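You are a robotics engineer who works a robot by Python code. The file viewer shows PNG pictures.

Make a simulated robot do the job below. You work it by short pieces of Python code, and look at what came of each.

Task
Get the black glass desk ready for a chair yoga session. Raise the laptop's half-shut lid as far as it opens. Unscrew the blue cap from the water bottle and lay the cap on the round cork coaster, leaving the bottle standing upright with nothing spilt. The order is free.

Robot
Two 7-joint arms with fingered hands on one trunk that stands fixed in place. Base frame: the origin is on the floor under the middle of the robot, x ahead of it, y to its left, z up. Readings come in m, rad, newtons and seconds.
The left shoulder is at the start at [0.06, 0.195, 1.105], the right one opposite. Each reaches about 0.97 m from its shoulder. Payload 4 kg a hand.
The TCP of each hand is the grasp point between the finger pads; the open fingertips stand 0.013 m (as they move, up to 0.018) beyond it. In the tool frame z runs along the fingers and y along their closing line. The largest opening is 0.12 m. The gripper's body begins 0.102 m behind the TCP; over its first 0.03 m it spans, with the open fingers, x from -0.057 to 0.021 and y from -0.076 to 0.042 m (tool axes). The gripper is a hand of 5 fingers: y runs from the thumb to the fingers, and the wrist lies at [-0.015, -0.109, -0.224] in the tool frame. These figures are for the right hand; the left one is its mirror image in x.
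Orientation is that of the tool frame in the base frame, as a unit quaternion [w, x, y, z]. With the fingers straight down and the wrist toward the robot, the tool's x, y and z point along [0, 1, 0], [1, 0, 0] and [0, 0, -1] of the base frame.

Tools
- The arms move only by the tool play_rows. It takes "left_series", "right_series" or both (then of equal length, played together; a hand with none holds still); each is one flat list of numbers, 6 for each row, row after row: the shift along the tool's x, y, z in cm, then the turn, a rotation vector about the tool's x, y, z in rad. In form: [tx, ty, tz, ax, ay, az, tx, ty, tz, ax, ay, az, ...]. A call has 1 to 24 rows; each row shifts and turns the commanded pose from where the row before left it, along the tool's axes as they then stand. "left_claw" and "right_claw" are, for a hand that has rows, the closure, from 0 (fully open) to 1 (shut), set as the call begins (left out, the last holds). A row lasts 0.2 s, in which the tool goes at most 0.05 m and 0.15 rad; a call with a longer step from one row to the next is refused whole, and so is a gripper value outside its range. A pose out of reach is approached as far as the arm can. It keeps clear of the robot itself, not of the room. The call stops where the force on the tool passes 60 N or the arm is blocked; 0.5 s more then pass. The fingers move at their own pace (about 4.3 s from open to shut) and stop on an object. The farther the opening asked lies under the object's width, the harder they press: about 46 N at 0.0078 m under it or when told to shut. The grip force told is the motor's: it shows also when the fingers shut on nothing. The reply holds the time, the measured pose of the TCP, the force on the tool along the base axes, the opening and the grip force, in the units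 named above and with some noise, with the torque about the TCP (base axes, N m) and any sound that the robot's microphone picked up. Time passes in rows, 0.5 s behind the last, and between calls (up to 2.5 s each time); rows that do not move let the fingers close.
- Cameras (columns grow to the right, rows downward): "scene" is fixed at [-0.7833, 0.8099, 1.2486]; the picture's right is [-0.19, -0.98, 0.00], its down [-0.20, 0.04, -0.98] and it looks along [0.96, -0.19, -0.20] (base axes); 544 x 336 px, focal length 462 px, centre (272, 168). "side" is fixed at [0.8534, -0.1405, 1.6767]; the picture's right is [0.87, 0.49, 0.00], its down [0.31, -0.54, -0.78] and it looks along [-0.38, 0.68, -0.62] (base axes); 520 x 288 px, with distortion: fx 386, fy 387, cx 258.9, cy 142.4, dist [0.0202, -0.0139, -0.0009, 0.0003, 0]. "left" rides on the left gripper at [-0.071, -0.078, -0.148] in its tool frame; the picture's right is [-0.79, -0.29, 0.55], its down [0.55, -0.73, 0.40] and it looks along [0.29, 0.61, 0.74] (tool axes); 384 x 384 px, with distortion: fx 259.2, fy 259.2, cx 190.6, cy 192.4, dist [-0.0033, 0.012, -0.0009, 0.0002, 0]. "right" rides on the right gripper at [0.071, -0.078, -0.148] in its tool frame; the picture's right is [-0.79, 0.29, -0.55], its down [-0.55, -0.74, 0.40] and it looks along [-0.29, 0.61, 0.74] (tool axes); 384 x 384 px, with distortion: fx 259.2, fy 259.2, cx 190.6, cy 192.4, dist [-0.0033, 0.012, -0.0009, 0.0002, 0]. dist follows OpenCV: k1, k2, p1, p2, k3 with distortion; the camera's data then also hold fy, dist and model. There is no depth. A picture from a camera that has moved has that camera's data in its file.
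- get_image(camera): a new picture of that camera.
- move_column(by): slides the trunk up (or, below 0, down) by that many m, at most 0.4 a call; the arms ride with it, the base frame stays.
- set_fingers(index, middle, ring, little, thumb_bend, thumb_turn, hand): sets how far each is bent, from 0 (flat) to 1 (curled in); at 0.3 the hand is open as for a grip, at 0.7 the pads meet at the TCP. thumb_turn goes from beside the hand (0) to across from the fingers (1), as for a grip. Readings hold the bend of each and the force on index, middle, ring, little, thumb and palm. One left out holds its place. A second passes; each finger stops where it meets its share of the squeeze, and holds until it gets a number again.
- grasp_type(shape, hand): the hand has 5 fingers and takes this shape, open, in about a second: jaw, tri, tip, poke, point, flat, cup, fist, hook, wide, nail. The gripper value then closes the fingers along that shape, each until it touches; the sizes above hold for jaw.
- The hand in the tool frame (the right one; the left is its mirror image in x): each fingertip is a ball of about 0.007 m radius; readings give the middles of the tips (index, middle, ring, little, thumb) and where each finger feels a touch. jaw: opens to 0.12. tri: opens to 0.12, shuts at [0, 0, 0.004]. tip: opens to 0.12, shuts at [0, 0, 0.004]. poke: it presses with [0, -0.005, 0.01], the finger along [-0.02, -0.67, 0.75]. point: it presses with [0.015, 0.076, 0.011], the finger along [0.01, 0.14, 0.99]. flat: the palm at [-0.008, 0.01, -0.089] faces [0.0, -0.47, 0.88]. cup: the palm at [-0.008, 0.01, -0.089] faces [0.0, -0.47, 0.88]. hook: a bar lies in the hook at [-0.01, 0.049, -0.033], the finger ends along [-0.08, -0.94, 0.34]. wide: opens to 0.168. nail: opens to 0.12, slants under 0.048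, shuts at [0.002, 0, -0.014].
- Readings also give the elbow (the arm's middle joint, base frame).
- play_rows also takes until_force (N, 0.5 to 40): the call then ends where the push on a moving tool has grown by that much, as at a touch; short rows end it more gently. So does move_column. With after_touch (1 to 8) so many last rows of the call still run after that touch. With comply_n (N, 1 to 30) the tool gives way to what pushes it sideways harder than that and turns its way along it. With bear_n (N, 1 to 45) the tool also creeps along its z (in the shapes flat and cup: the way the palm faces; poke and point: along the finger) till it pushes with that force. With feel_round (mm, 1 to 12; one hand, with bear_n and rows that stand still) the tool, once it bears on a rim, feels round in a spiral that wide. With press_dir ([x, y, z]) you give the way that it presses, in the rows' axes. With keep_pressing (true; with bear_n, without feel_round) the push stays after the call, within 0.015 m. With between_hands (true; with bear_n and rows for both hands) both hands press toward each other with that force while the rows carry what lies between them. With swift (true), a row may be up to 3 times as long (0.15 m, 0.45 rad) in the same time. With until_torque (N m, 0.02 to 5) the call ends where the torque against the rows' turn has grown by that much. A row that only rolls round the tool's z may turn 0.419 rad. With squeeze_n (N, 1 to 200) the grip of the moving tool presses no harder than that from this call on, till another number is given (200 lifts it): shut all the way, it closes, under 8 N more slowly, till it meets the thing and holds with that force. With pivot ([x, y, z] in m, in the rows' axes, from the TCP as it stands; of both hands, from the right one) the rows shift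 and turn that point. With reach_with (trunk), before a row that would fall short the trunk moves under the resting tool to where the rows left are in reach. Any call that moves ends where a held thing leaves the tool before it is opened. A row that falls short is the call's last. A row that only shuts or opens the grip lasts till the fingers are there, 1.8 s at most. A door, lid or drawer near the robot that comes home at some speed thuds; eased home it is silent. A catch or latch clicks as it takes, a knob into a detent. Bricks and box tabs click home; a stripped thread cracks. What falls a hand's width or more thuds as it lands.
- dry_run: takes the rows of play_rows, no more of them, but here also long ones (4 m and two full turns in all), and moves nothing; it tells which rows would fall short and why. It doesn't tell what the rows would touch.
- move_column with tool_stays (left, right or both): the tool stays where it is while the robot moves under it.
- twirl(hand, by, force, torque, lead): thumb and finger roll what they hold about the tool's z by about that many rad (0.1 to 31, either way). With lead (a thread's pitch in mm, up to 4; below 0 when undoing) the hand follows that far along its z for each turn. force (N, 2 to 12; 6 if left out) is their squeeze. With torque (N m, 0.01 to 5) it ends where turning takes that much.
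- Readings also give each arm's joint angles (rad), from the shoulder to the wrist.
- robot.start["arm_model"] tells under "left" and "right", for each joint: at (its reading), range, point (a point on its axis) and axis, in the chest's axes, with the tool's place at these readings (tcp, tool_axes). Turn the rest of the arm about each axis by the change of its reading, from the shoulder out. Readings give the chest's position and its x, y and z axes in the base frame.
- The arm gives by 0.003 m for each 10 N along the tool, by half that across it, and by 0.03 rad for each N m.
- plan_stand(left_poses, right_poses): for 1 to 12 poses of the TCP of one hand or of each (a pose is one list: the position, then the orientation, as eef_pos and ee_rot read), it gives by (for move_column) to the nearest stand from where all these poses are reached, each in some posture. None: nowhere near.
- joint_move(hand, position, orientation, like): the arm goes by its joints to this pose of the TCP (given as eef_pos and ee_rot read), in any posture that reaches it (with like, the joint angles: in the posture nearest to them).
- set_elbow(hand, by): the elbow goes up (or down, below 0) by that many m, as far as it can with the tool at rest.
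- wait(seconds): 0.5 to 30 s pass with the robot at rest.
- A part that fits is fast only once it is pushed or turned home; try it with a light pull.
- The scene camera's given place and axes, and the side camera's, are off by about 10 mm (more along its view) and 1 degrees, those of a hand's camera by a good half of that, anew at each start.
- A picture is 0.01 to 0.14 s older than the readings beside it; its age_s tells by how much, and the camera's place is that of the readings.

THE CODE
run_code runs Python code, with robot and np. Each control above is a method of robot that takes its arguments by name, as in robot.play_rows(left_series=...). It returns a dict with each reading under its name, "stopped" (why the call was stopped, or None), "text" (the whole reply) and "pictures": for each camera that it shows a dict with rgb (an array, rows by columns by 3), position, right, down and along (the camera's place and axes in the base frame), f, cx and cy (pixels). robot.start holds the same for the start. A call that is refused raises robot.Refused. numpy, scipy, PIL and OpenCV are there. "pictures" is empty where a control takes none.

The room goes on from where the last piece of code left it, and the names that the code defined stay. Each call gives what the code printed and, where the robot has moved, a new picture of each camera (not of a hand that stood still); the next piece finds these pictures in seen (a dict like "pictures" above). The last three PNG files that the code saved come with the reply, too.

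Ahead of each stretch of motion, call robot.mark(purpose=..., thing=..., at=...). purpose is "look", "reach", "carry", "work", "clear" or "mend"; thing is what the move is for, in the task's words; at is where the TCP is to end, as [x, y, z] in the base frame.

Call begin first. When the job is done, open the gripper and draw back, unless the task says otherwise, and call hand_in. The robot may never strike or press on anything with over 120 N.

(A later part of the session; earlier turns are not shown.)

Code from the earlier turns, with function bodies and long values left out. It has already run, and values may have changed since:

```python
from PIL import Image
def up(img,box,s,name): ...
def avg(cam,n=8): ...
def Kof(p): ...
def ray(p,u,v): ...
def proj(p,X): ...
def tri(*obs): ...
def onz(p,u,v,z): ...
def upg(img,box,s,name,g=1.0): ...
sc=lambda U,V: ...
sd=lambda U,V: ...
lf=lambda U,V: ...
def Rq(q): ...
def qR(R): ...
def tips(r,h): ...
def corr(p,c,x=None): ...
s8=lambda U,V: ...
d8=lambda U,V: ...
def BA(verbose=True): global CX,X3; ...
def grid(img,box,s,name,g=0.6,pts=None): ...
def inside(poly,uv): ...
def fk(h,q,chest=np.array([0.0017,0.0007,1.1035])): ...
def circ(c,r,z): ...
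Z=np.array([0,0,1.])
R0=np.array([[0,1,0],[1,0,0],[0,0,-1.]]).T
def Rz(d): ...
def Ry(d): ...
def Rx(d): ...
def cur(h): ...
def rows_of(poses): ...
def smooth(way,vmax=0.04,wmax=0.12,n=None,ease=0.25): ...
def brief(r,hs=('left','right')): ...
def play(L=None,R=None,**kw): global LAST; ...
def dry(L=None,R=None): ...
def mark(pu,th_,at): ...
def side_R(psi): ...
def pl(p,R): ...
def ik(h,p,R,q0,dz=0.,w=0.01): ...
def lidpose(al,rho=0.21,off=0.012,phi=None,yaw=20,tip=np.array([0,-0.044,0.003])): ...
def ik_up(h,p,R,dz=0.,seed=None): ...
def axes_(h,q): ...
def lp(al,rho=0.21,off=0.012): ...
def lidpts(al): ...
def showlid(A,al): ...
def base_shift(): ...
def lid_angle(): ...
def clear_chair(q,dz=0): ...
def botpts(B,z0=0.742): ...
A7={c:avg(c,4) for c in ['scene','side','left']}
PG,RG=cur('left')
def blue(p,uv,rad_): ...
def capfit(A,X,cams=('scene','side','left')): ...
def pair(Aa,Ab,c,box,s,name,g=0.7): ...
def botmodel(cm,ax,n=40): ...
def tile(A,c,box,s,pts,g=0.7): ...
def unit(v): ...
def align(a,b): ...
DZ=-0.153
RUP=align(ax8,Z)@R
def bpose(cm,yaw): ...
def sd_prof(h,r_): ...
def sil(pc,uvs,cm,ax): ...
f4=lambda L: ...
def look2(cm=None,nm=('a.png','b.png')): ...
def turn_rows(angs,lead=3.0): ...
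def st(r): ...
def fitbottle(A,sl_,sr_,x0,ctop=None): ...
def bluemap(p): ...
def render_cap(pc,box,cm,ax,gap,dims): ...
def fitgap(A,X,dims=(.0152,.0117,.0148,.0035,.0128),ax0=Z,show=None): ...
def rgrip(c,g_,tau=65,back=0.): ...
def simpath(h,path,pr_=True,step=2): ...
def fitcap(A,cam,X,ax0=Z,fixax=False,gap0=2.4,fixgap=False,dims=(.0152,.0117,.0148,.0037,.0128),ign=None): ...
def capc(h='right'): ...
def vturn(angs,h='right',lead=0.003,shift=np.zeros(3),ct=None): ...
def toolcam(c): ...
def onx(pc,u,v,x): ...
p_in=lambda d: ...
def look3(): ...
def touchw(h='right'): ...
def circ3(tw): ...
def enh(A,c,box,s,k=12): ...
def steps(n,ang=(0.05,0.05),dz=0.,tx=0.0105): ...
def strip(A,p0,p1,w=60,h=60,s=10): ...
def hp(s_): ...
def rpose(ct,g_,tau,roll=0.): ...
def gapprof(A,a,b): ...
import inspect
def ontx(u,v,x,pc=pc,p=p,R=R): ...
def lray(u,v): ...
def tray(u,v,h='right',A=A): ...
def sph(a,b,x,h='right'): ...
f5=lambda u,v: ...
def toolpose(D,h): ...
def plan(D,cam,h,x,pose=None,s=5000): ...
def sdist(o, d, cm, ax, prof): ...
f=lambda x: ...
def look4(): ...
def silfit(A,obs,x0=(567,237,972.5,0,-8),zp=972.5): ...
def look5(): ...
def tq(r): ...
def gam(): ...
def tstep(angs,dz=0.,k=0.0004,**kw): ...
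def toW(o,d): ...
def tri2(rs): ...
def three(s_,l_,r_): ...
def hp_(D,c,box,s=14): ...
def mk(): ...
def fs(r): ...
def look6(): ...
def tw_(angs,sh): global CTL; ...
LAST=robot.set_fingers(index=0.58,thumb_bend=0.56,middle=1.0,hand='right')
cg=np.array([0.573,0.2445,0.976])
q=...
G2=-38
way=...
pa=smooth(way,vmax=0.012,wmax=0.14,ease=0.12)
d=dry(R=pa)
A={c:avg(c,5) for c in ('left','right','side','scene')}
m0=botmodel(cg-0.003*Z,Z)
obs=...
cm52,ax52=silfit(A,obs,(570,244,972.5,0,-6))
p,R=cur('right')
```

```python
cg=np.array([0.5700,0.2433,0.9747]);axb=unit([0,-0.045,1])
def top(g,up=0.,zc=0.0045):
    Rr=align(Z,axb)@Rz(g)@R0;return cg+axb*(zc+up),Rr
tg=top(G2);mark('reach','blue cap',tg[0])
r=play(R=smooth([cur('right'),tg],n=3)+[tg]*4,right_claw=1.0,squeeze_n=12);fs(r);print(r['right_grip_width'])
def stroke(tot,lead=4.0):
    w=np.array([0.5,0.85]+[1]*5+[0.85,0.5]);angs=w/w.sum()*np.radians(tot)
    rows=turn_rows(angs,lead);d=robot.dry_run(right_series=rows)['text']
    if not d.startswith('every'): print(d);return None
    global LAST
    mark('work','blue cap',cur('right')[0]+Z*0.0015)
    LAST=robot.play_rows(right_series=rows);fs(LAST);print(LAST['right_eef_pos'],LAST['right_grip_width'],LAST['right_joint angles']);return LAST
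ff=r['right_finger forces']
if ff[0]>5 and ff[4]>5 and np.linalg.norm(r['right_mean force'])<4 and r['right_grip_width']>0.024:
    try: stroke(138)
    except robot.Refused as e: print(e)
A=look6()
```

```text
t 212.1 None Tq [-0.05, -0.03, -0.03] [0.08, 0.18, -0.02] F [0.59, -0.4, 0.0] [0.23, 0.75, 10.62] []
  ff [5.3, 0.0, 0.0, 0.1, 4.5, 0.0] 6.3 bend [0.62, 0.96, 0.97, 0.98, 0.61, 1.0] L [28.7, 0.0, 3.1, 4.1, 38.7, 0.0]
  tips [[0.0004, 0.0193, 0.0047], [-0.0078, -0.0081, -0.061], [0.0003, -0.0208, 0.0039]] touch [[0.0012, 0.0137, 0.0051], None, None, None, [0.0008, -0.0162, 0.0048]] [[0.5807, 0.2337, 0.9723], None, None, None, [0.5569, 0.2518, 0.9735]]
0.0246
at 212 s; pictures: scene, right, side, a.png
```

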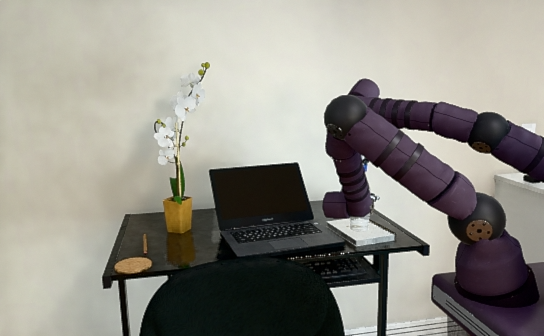

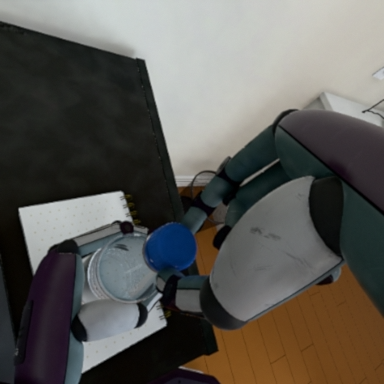

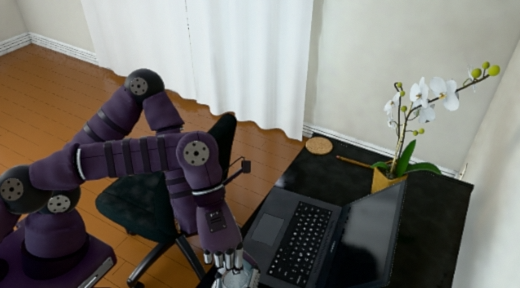

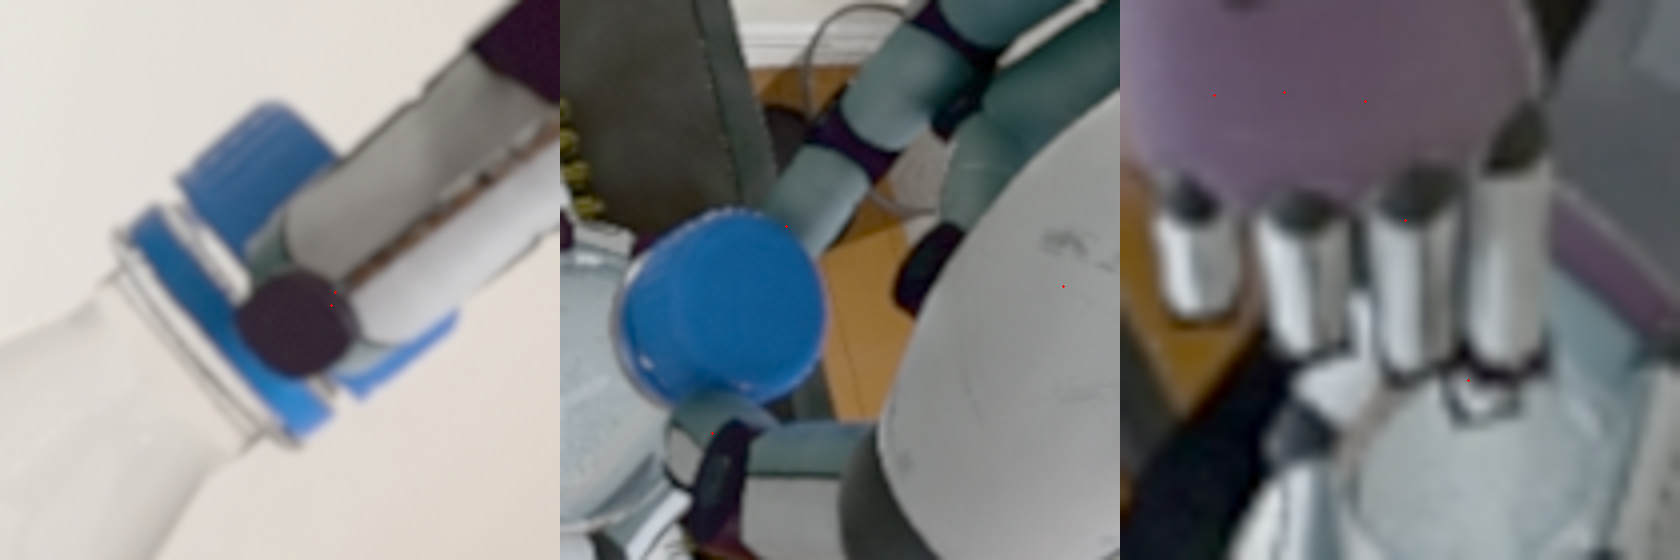

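```python
def stroke(tot,lead=4.5,pre=0):
    global LAST
    w=np.array([0.5,0.85]+[1]*5+[0.85,0.5]);angs=w/w.sum()*np.radians(tot)
    rows=[0.]*6*pre+turn_rows(angs,lead);d=robot.dry_run(right_series=rows)['text']
    if not d.startswith('every'): print(d);return None
    mark('work','blue cap',cur('right')[0]+Z*0.0015)
    LAST=robot.play_rows(right_series=rows);fs(LAST);print(LAST['right_eef_pos'],LAST['right_grip_width'],LAST['right_joint angles']);return LAST
try: stroke(138,pre=2)
except robot.Refused as e: print(e)
A=look6()
```

```text
t 214.9 None Tq [0.04, 0.02, -0.02] [0.34, -0.03, 0.33] F [4.7, 0.9, -1.3] [-6.8, -3.0, 10.3] []
  ff [11.5, 0.0, 0.0, 0.1, 10.0, 0.1] 11.9 bend [0.62, 1.0, 1.0, 1.0, 0.62, 1.0] L [24.9, 0.1, 3.6, 4.0, 41.7, 0.0]
  tips [[-0.001, 0.0185, 0.0051], [-0.0077, -0.0047, -0.0709], [-0.0022, -0.0198, 0.0026]] touch [[0.0, 0.0152, 0.0047], None, None, None, [-0.0011, -0.0147, 0.0026]] [[0.5669, 0.2581, 0.9742], None, None, None, [0.5733, 0.2288, 0.9749]]
[0.5696, 0.2429, 0.9782] 0.0234 [-0.724, 0.974, -0.033, 0.768, 0.368, 1.278, -1.108]
at 215 s; pictures: scene, right, side, a.png
```

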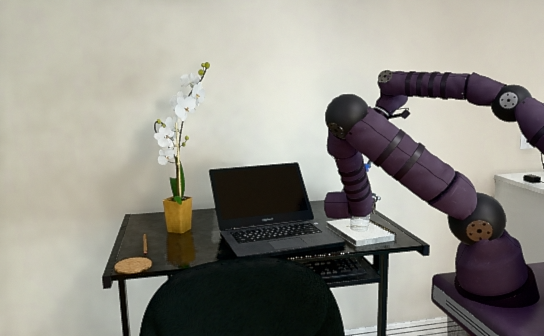

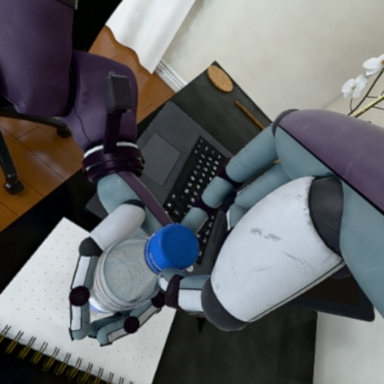

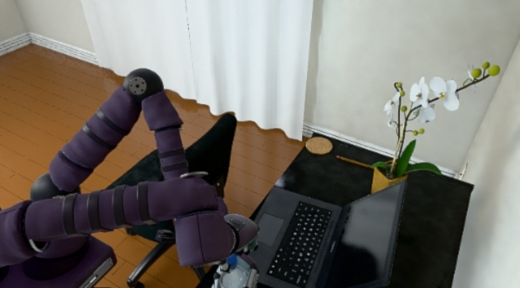

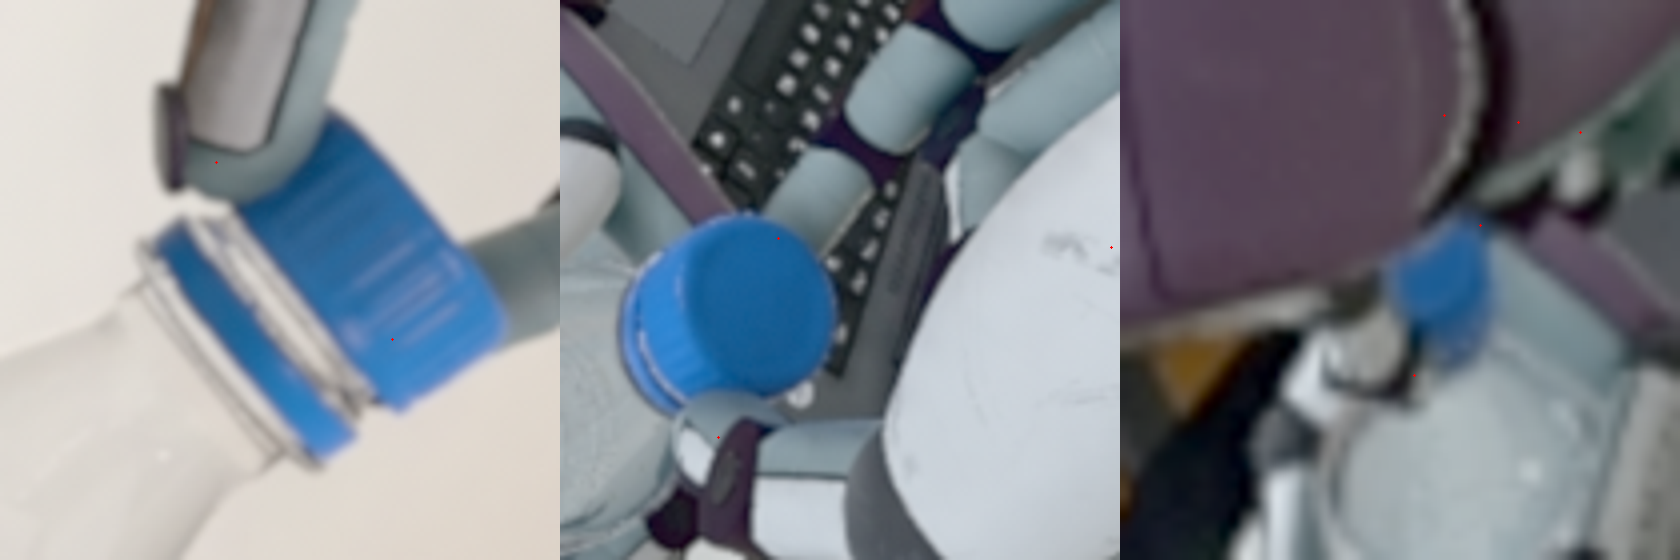

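```python
def flange(A,X=None):
    # ends of the neck flange from the ring's lower corners
    pass
gapprof(A,(214+140/4,60+247/4),(214+322/4,60+467/4))
cg=np.array([0.5705,0.2435,0.9772])
def back_and_grip():
    global LAST
    p,R=cur('right');tg=top(G2);M=(align(Z,axb)).T@R@R0.T;g=np.degrees(np.arctan2(M[1,0],M[0,0]))
    w=np.array([0.6]+[1]*5+[0.7]);angs=-w/w.sum()*np.radians(g-G2-9)
    Rm=R@Rz(g-G2-9)
    rows=[0.]*18+turn_rows(angs,0)+rows_of(smooth([(p,Rm),tg],n=2,ease=0))
    mark('reach','blue cap',tg[0])
    LAST=robot.play_rows(right_series=rows,right_claw=0.6);fs(LAST)
    return LAST
back_and_grip()
A={c:avg(c,5) for c in ('left','right')};p,R=cur('right');print(p,R[:,2])
m0=np.vstack([botmodel(cg-0.003*axb,axb)[:80],tips(LAST,'right')])
Image.fromarray(np.hstack([tile(A,'left',(224,60,384,220),5,m0,.55),tile(A,'right',(100,170,260,330),5,m0,.6)])).save('a.png')
```

```text
170 [173 245 306] | 210 [174 243 307] | 250 [175 247 309] | 
t 219.0 None Tq [-0.01, 0.02, -0.01] [0.01, 0.47, 0.14] F [0.6, 0.2, -0.5] [-2.4, -1.4, 7.5] []
  ff [0.0, 0.0, 0.0, 0.0, 0.0, 0.1] 0.0 bend [0.54, 0.93, 0.95, 0.96, 0.53, 1.0] L [30.8, 0.0, 5.5, 5.8, 45.4, 0.0]
  tips [[-0.0003, 0.031, 0.0048], [-0.0076, -0.0085, -0.0565], [0.0007, -0.0334, 0.004]] touch None []
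[0.5686 0.2415 0.9824] [ 0.0012  0.0384 -0.9993]
at 219 s; pictures: scene, right, side, a.png
```

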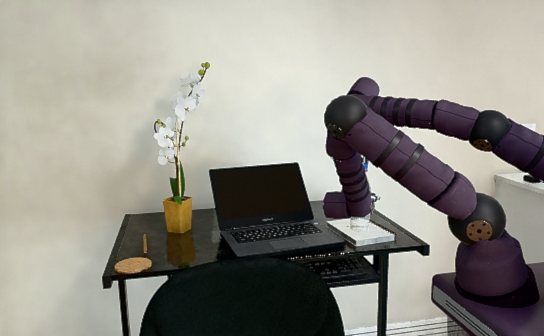

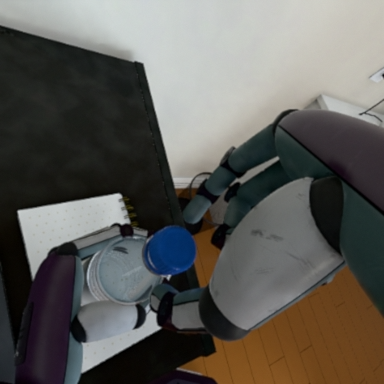

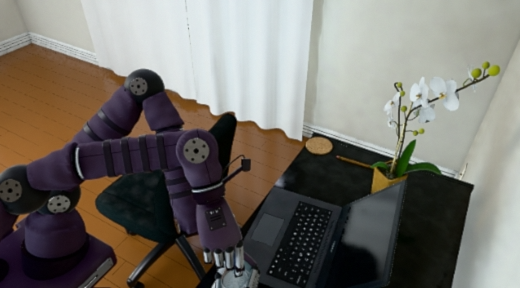

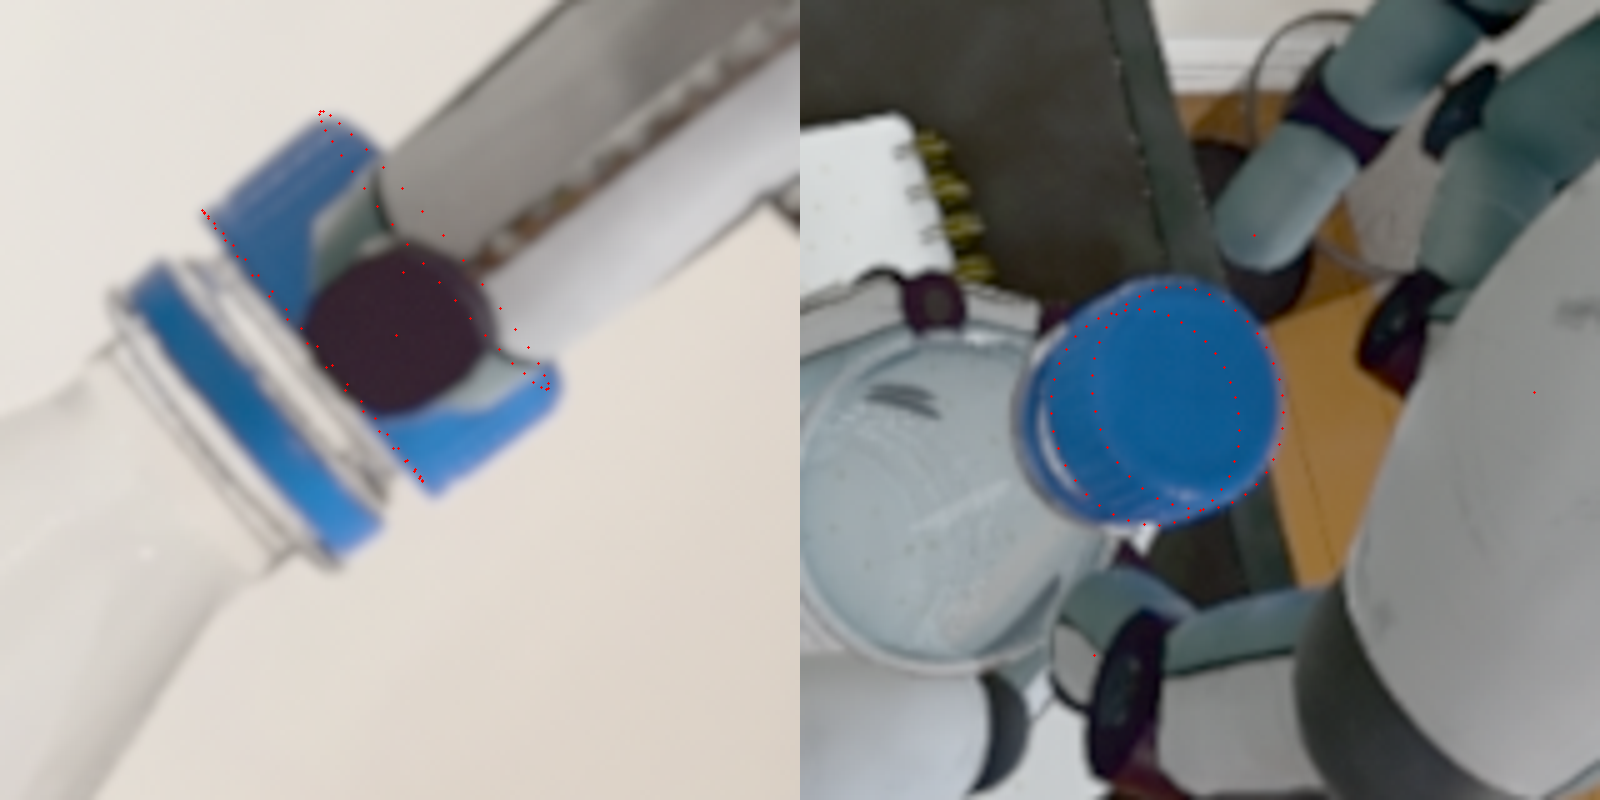

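```python
LAST=robot.play_rows(right_series=[0.]*6*7,right_claw=1.0);fs(LAST)
ff=LAST['right_finger forces']
if ff[0]>3 and ff[4]>3 and LAST['right_grip_width']>0.022:
    stroke(138,lead=9,pre=1)
A=look6()
```

```text
t 222.1 None Tq [0.02, -0.03, 0.04] [0.17, -0.02, 0.03] F [0.73, -0.25, 0.11] [-0.83, -0.27, 10.01] []
  ff [7.0, 0.0, 0.0, 0.1, 5.5, 0.0] 7.2 bend [0.62, 1.0, 1.0, 1.0, 0.6, 1.0] L [30.2, 0.0, 3.6, 4.2, 42.7, 0.1]
  tips [[-0.0004, 0.0181, 0.0049], [-0.0077, -0.0042, -0.0689], [0.0001, -0.0233, 0.0038]] touch [[-0.0005, 0.0138, 0.0054], None, None, None, [0.001, -0.0173, 0.0034]] [[0.5796, 0.2327, 0.9766], None, None, None, [0.5559, 0.2528, 0.9793]]
t 224.7 None Tq [-0.01, -0.02, 0.0] [0.43, -0.09, 0.15] F [2.3, 3.2, 0.8] [-2.3, -3.4, 12.1] []
  ff [12.5, 0.0, 0.1, 0.0, 9.8, 0.0] 11.7 bend [0.62, 1.0, 1.0, 1.0, 0.61, 1.0] L [29.4, 0.1, 2.2, 3.6, 42.4, 0.1]
  tips [[-0.0011, 0.0183, 0.0055], [-0.0072, -0.0052, -0.0698], [-0.0026, -0.0214, 0.0036]] touch [[0.0007, 0.014, 0.0046], None, None, None, [0.0, -0.017, 0.0039]] [[0.5675, 0.2573, 0.9817], None, None, None, [0.5736, 0.2269, 0.9811]]
[0.5706, 0.2435, 0.9857] 0.0228 [-0.721, 0.976, -0.01, 0.749, 0.337, 1.292, -1.087]
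at 225 s; pictures: scene, right, side, a.png
```

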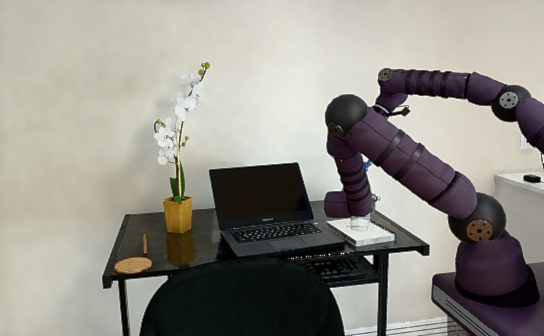

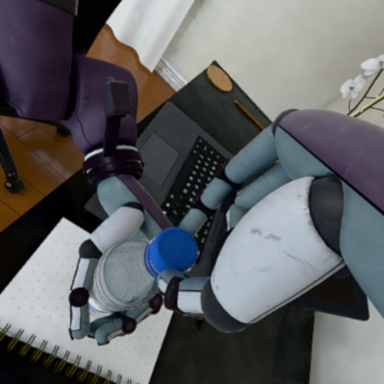

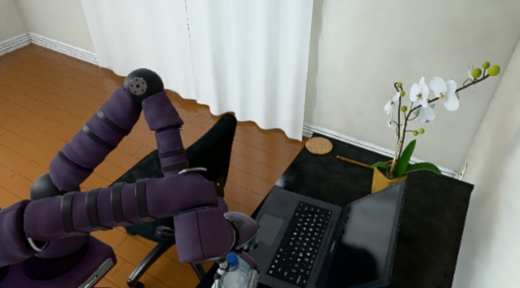

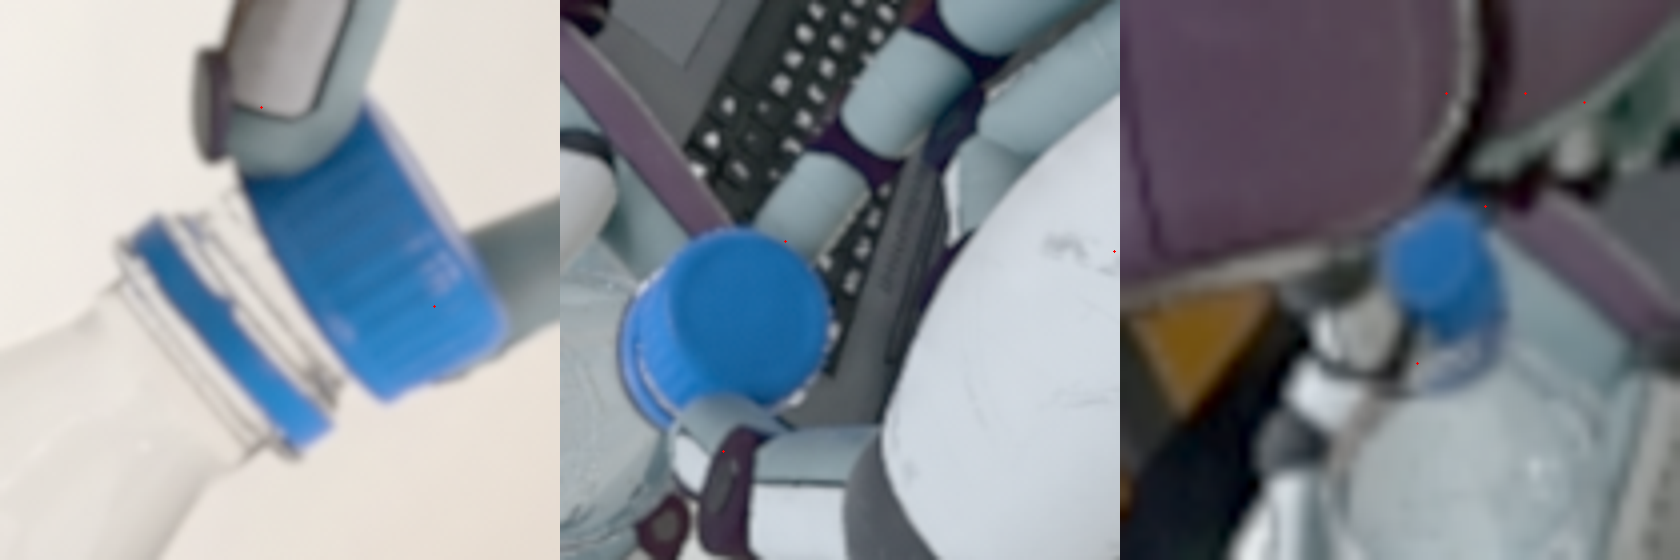

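```python
A={c:avg(c,6) for c in ('left','right','side','scene')};A53=A
Image.fromarray(np.hstack([tile(A,'left',(234,70,354,190),7,None,.55),tile(A,'right',(115,190,235,310),7,None,.6)])).save('a.png')
Image.fromarray(np.hstack([tile(A,'left',(0,184,200,384),3,None,.9),tile(A,'scene',(340,150,390,240),7,None,1.0)[:600],tile(A,'side',(208,238,258,288),12,None,.6)])).save('b.png')
```

```text
at 225 s; pictures: a.png, b.png
```

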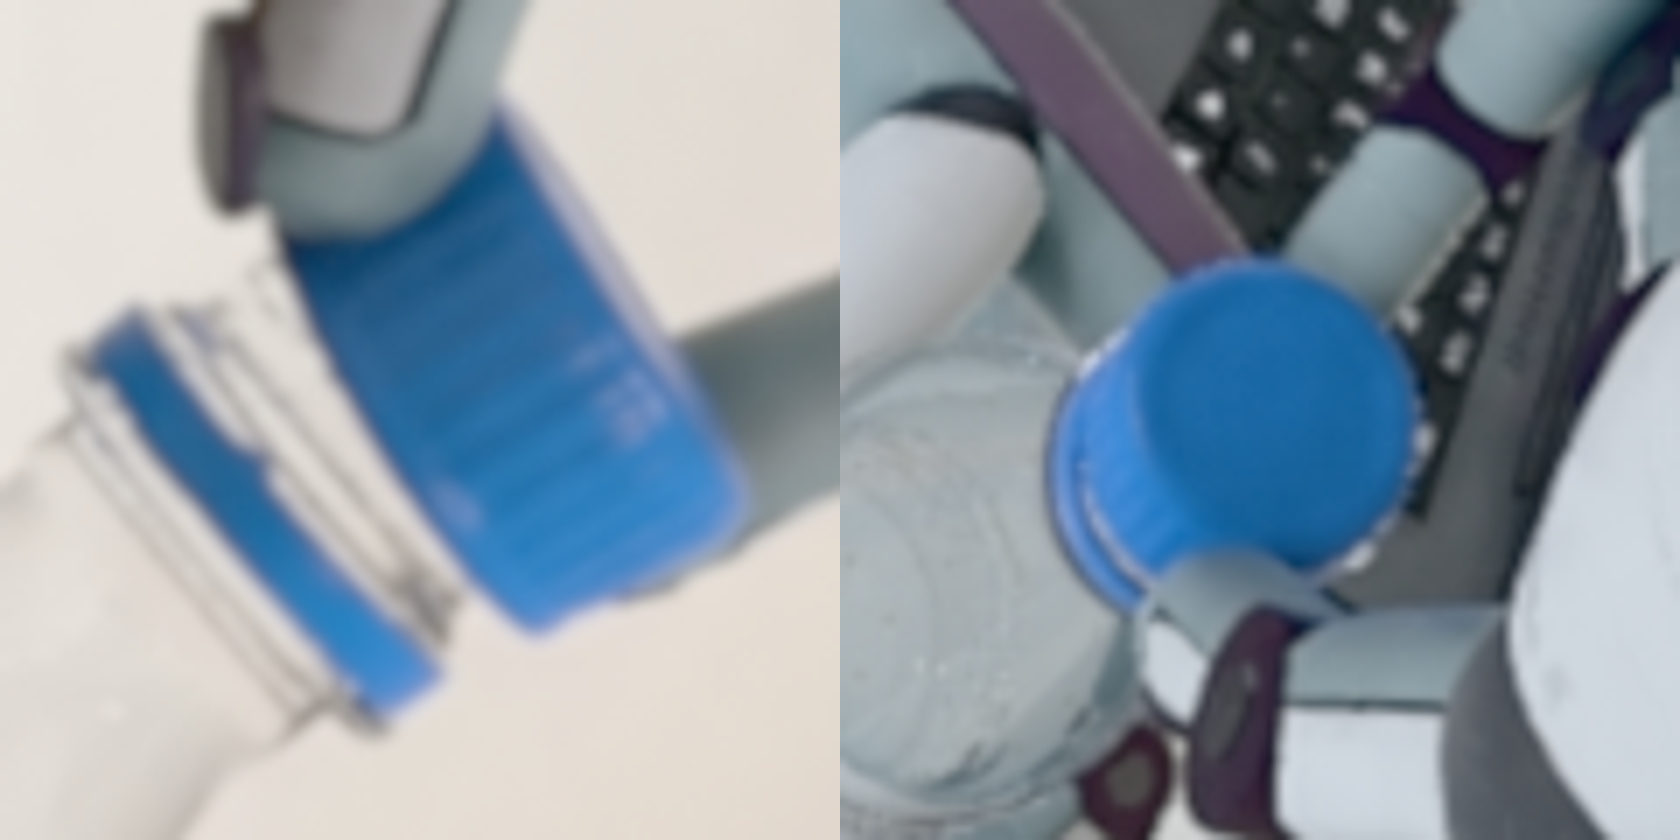

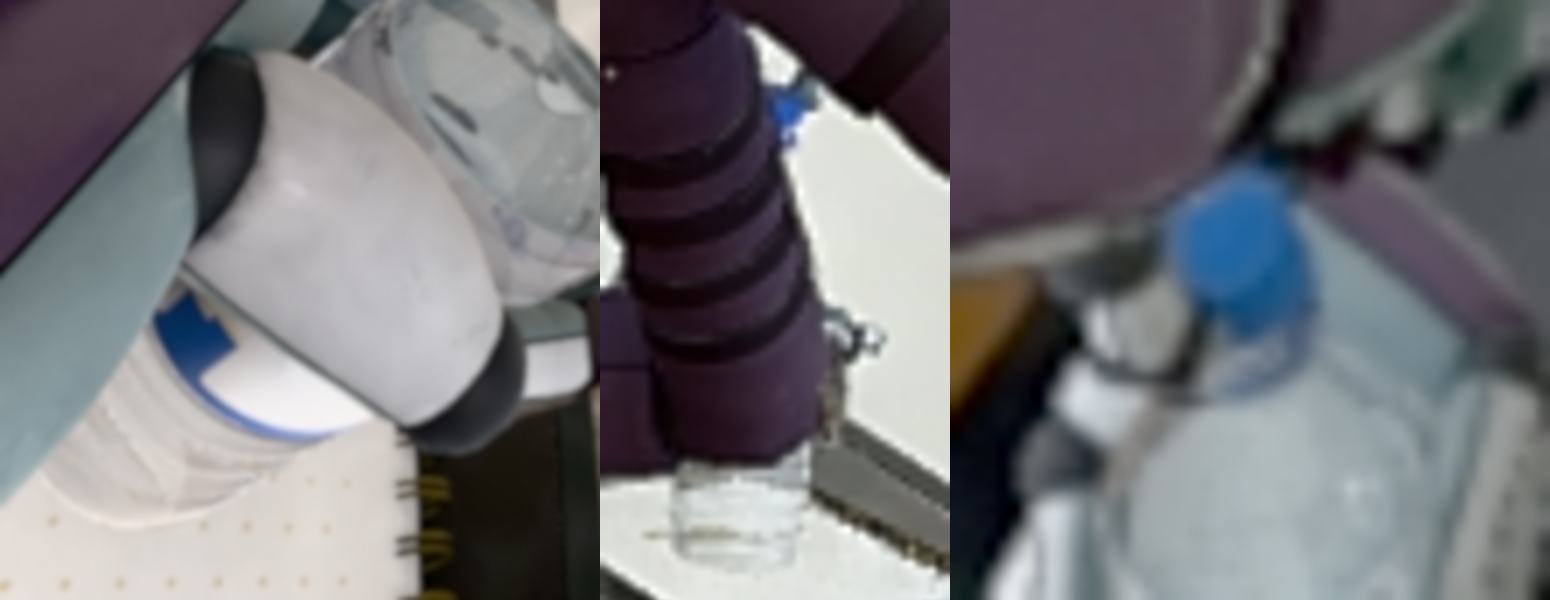

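```python
p,R=cur('right');tg=(p+np.array([0.0022,0.0035,-0.0015]),R)
mark('carry','blue cap',tg[0])
r=play(R=smooth([(p,R),tg],n=3)+[tg]*2);fs(r)
A={c:avg(c,4) for c in ('left','right')}
def look7():
    A={c:avg(c,4) for c in ('left','right')}
    Image.fromarray(np.hstack([tile(A,'left',(234,66,354,186),7,None,.55),tile(A,'right',(115,190,235,310),7,None,.6)])).save('a.png');return A
A=look7()
```

```text
t 226.3 None Tq [-0.02, -0.01, 0.03] [0.22, -0.07, 0.08] F [1.21, 0.94, 0.0] [-0.99, -1.55, 8.82] []
  ff [5.8, 0.0, 0.0, 0.0, 4.8, 0.0] 5.3 bend [0.63, 1.0, 1.0, 1.0, 0.61, 1.0] L [28.3, 0.0, 3.8, 5.0, 40.7, 0.0]
  tips [[0.0006, 0.0183, 0.0047], [-0.0082, -0.0049, -0.0693], [-0.0013, -0.0227, 0.0043]] touch [[0.0002, 0.0133, 0.0039], None, None, None, [0.0021, -0.0182, 0.0034]] [[0.5699, 0.2593, 0.9816], None, None, None, [0.5734, 0.228, 0.9809]]
at 226 s; pictures: scene, right, side, a.png
```

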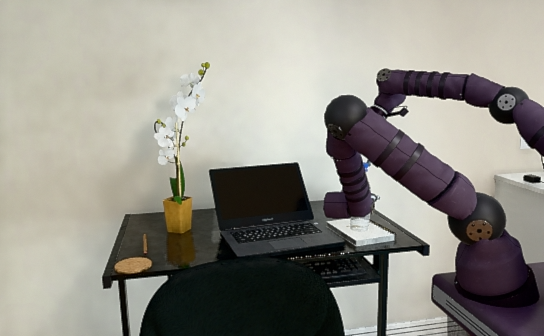

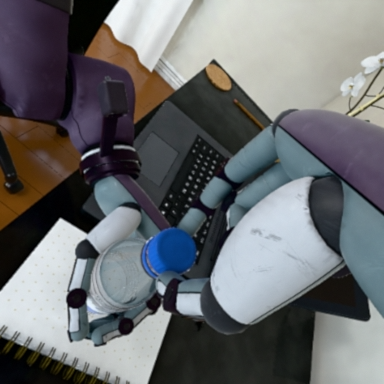

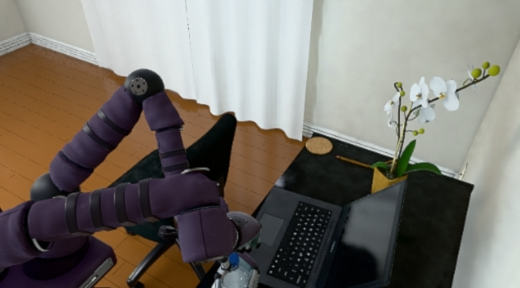

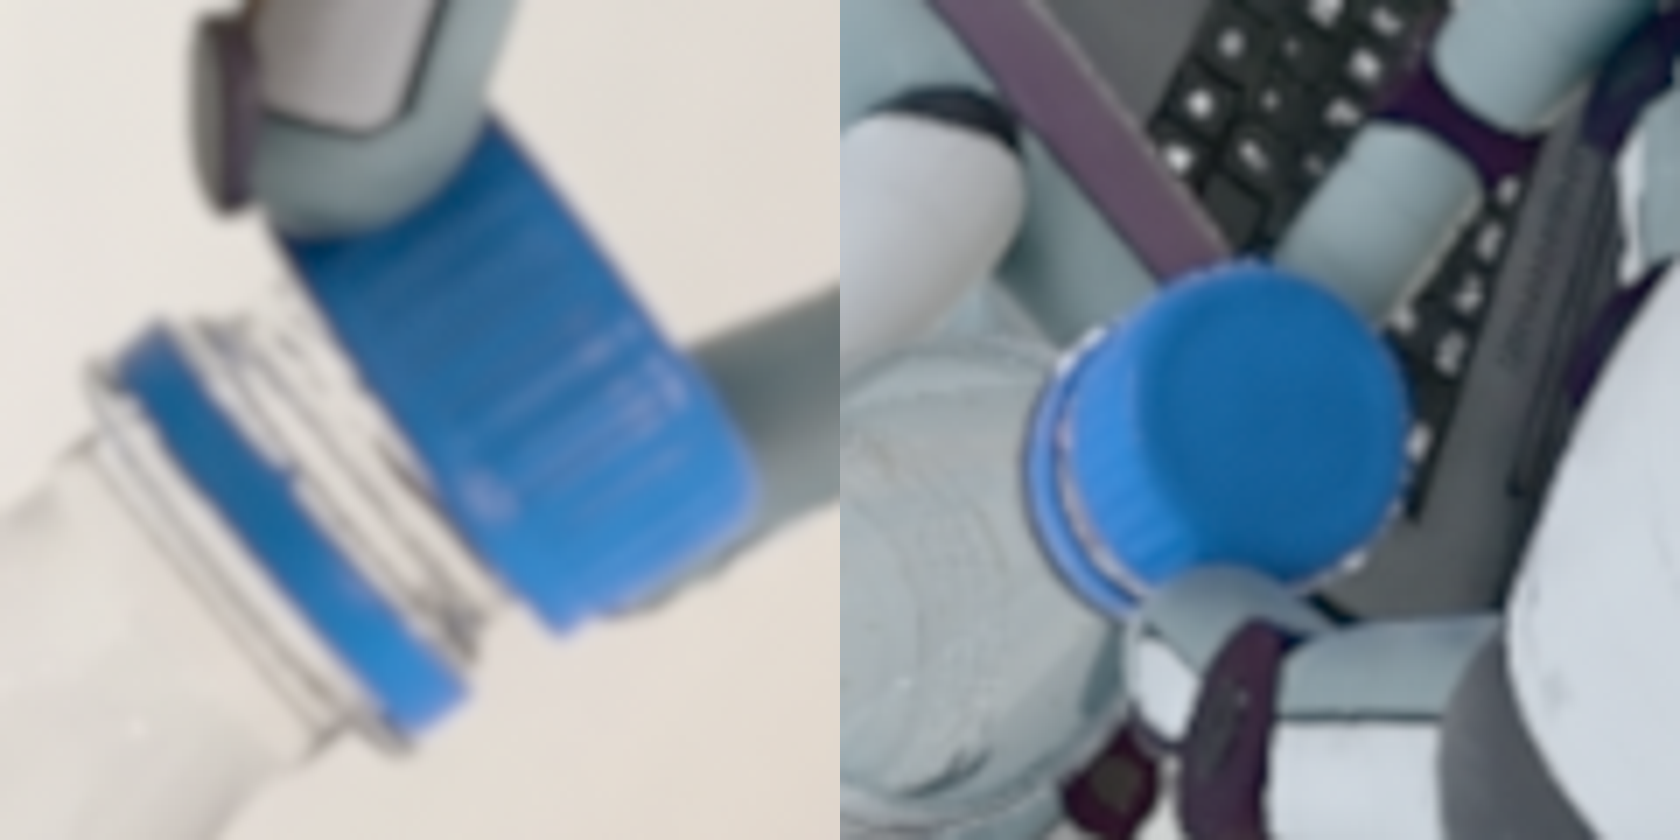

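```python
p,R=cur('right');tg=(p+np.array([0.0008,0.0008,-0.0015]),R)
mark('clear','blue cap',tg[0])
r=play(R=smooth([(p,R),tg],n=2)+[tg]*3,right_claw=0.58);fs(r)
A=look7()
```

```text
t 228.2 None Tq [-0.03, 0.01, -0.03] [0.15, 0.11, -0.02] F [-0.22, 0.19, -0.05] [-0.22, 0.0, 8.55] []
  ff [0.1, 0.1, 0.0, 0.1, 0.0, 0.0] 0.0 bend [0.53, 0.93, 0.95, 0.96, 0.53, 1.0] L [28.6, 0.0, 4.6, 5.2, 41.3, 0.0]
  tips [[0.0005, 0.0319, 0.0056], [-0.0081, -0.0069, -0.0561], [0.0004, -0.0329, 0.0038]] touch None []
at 228 s; pictures: scene, right, side, a.png
```

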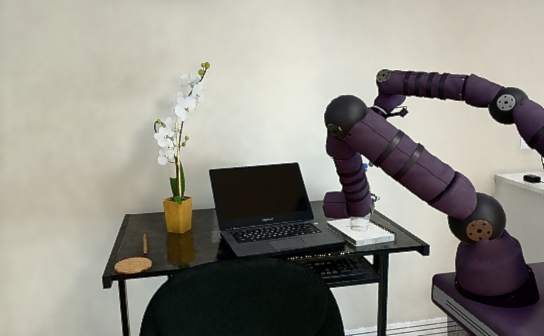

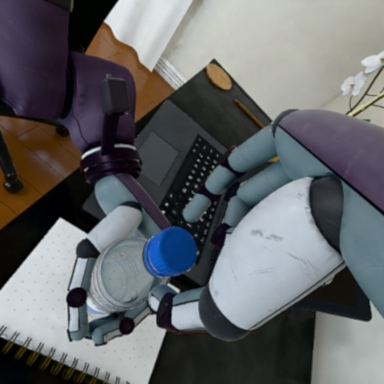

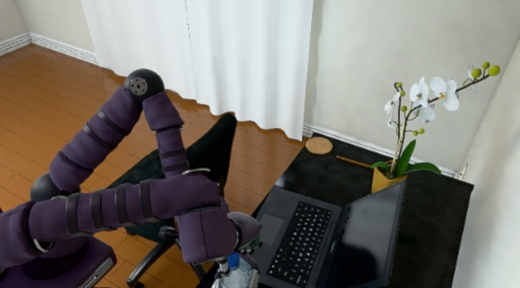

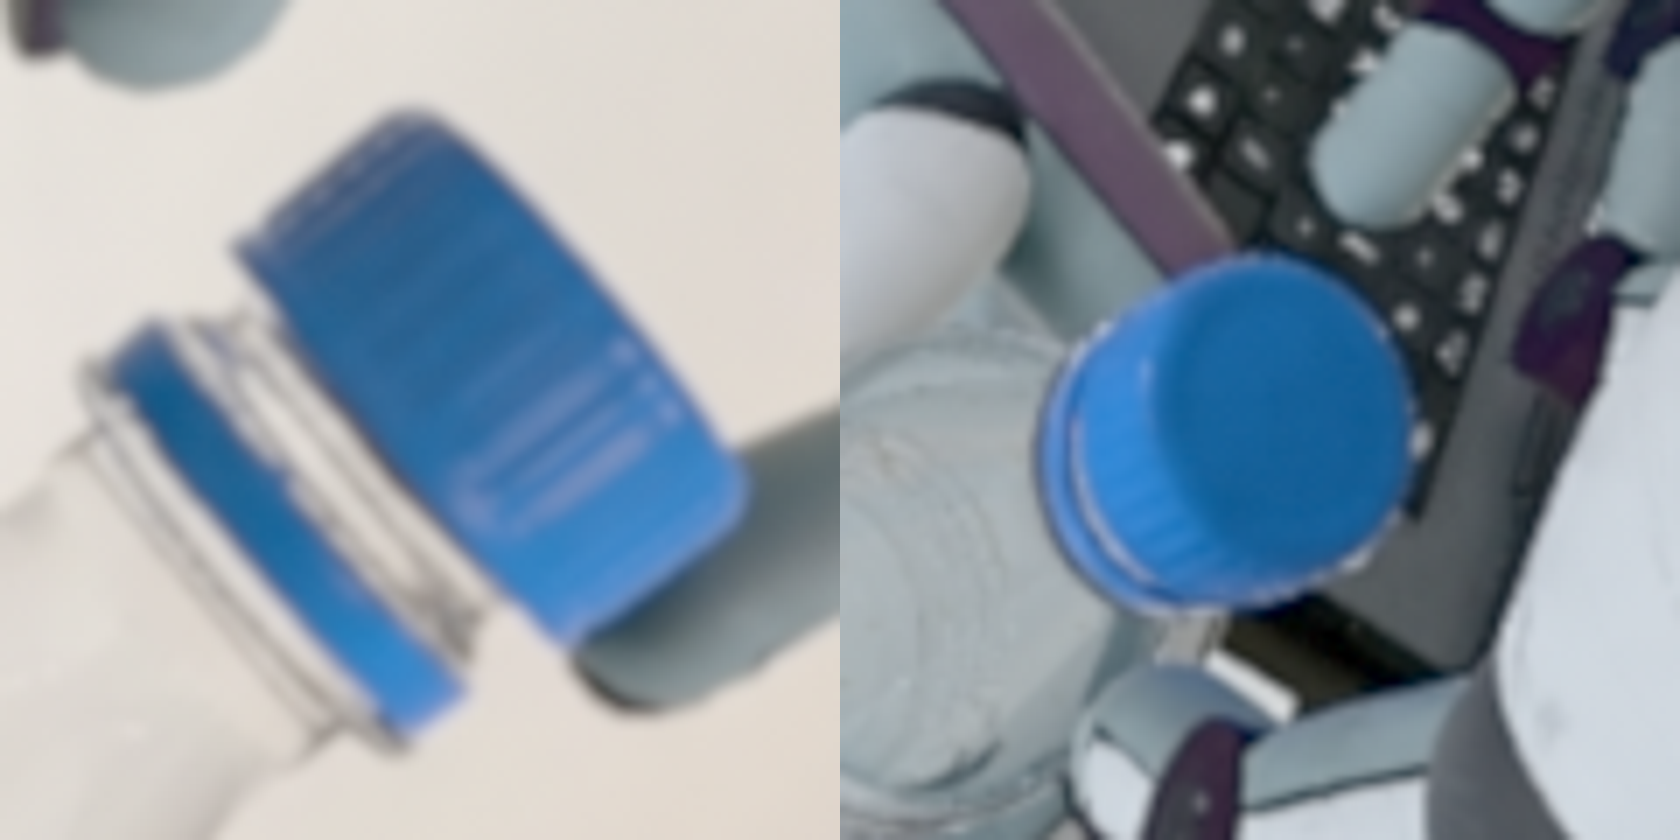

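```python
A={c:avg(c,6) for c in ('left','right','side','scene')};A54=A
gapprof(A,(234+85/7,66+365/7),(234+410/7,66+750/7))
m0=botmodel(np.array([0.5715,0.244,0.9713]),unit([0,-0.045,1]))
Image.fromarray(np.hstack([tile(A,'left',(0,104,280,384),3,m0,.9),tile(A,'right',(60,210,228,378),5,m0,.7)])).save('a.png')
Image.fromarray(np.hstack([tile(A7,'left',(0,104,280,384),3,None,.9),tile(A,'scene',(335,180,390,250),12,m0,1.2)])).save('b.png')
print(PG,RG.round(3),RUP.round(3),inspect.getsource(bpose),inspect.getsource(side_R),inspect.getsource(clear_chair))
print({k:robot.start[k] for k in ('left_eef_pos','right_eef_pos','left_ee_rot','right_ee_rot')})
```

```text
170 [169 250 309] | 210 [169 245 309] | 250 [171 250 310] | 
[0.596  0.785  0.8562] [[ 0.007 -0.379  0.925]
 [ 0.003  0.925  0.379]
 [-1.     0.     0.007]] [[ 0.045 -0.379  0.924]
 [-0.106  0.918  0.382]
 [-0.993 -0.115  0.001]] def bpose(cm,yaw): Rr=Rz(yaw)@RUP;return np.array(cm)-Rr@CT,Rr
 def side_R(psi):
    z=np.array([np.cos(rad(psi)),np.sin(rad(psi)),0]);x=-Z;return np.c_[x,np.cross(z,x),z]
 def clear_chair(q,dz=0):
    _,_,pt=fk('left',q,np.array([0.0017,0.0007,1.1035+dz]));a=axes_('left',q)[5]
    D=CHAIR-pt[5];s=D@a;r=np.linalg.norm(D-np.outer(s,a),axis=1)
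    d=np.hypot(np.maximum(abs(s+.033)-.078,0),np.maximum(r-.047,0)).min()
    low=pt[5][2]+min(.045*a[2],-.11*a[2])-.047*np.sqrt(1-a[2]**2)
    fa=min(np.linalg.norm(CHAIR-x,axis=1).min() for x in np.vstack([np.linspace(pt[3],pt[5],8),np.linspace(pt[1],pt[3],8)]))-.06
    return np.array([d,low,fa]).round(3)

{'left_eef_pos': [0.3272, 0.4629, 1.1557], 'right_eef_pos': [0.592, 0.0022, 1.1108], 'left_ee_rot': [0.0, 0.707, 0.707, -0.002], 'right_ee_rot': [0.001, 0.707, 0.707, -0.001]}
at 228 s; pictures: a.png, b.png
```

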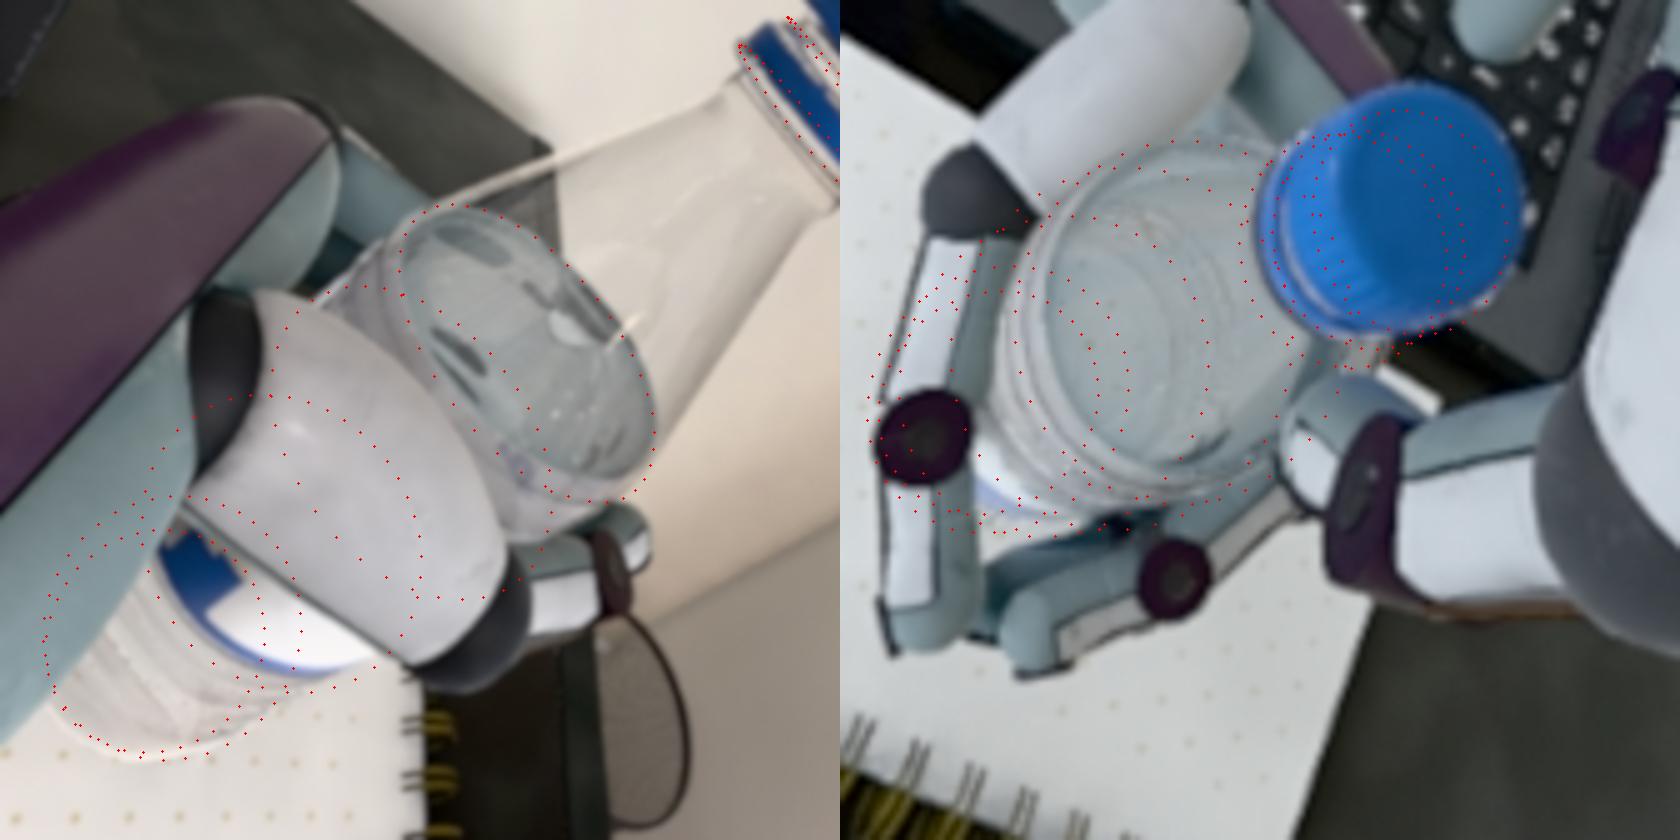

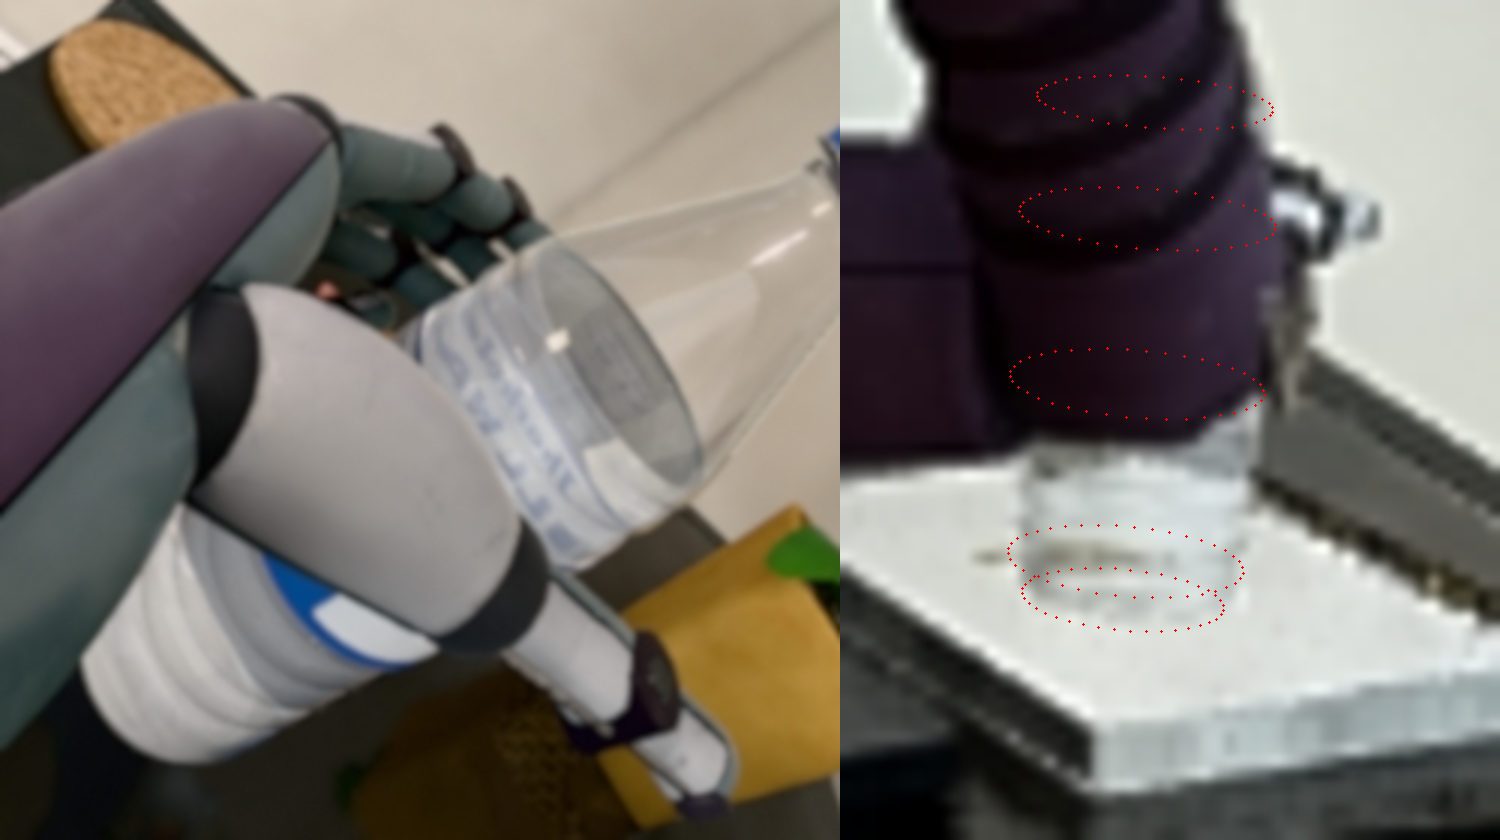

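```python
print(cur('left'),cur('right'))
```

```text
(array([0.5882, 0.2019, 0.8671]), array([[-0.0803,  0.9551,  0.2851],
       [ 0.1801,  0.2952, -0.9383],
       [-0.9804, -0.024 , -0.1957]])) (array([0.5734, 0.2461, 0.9823]), array([[-0.9855, -0.1694, -0.0014],
       [-0.1693,  0.9847,  0.04  ],
       [-0.0054,  0.0397, -0.9992]]))
at 228 s; pictures: none, as the robot has not moved
```

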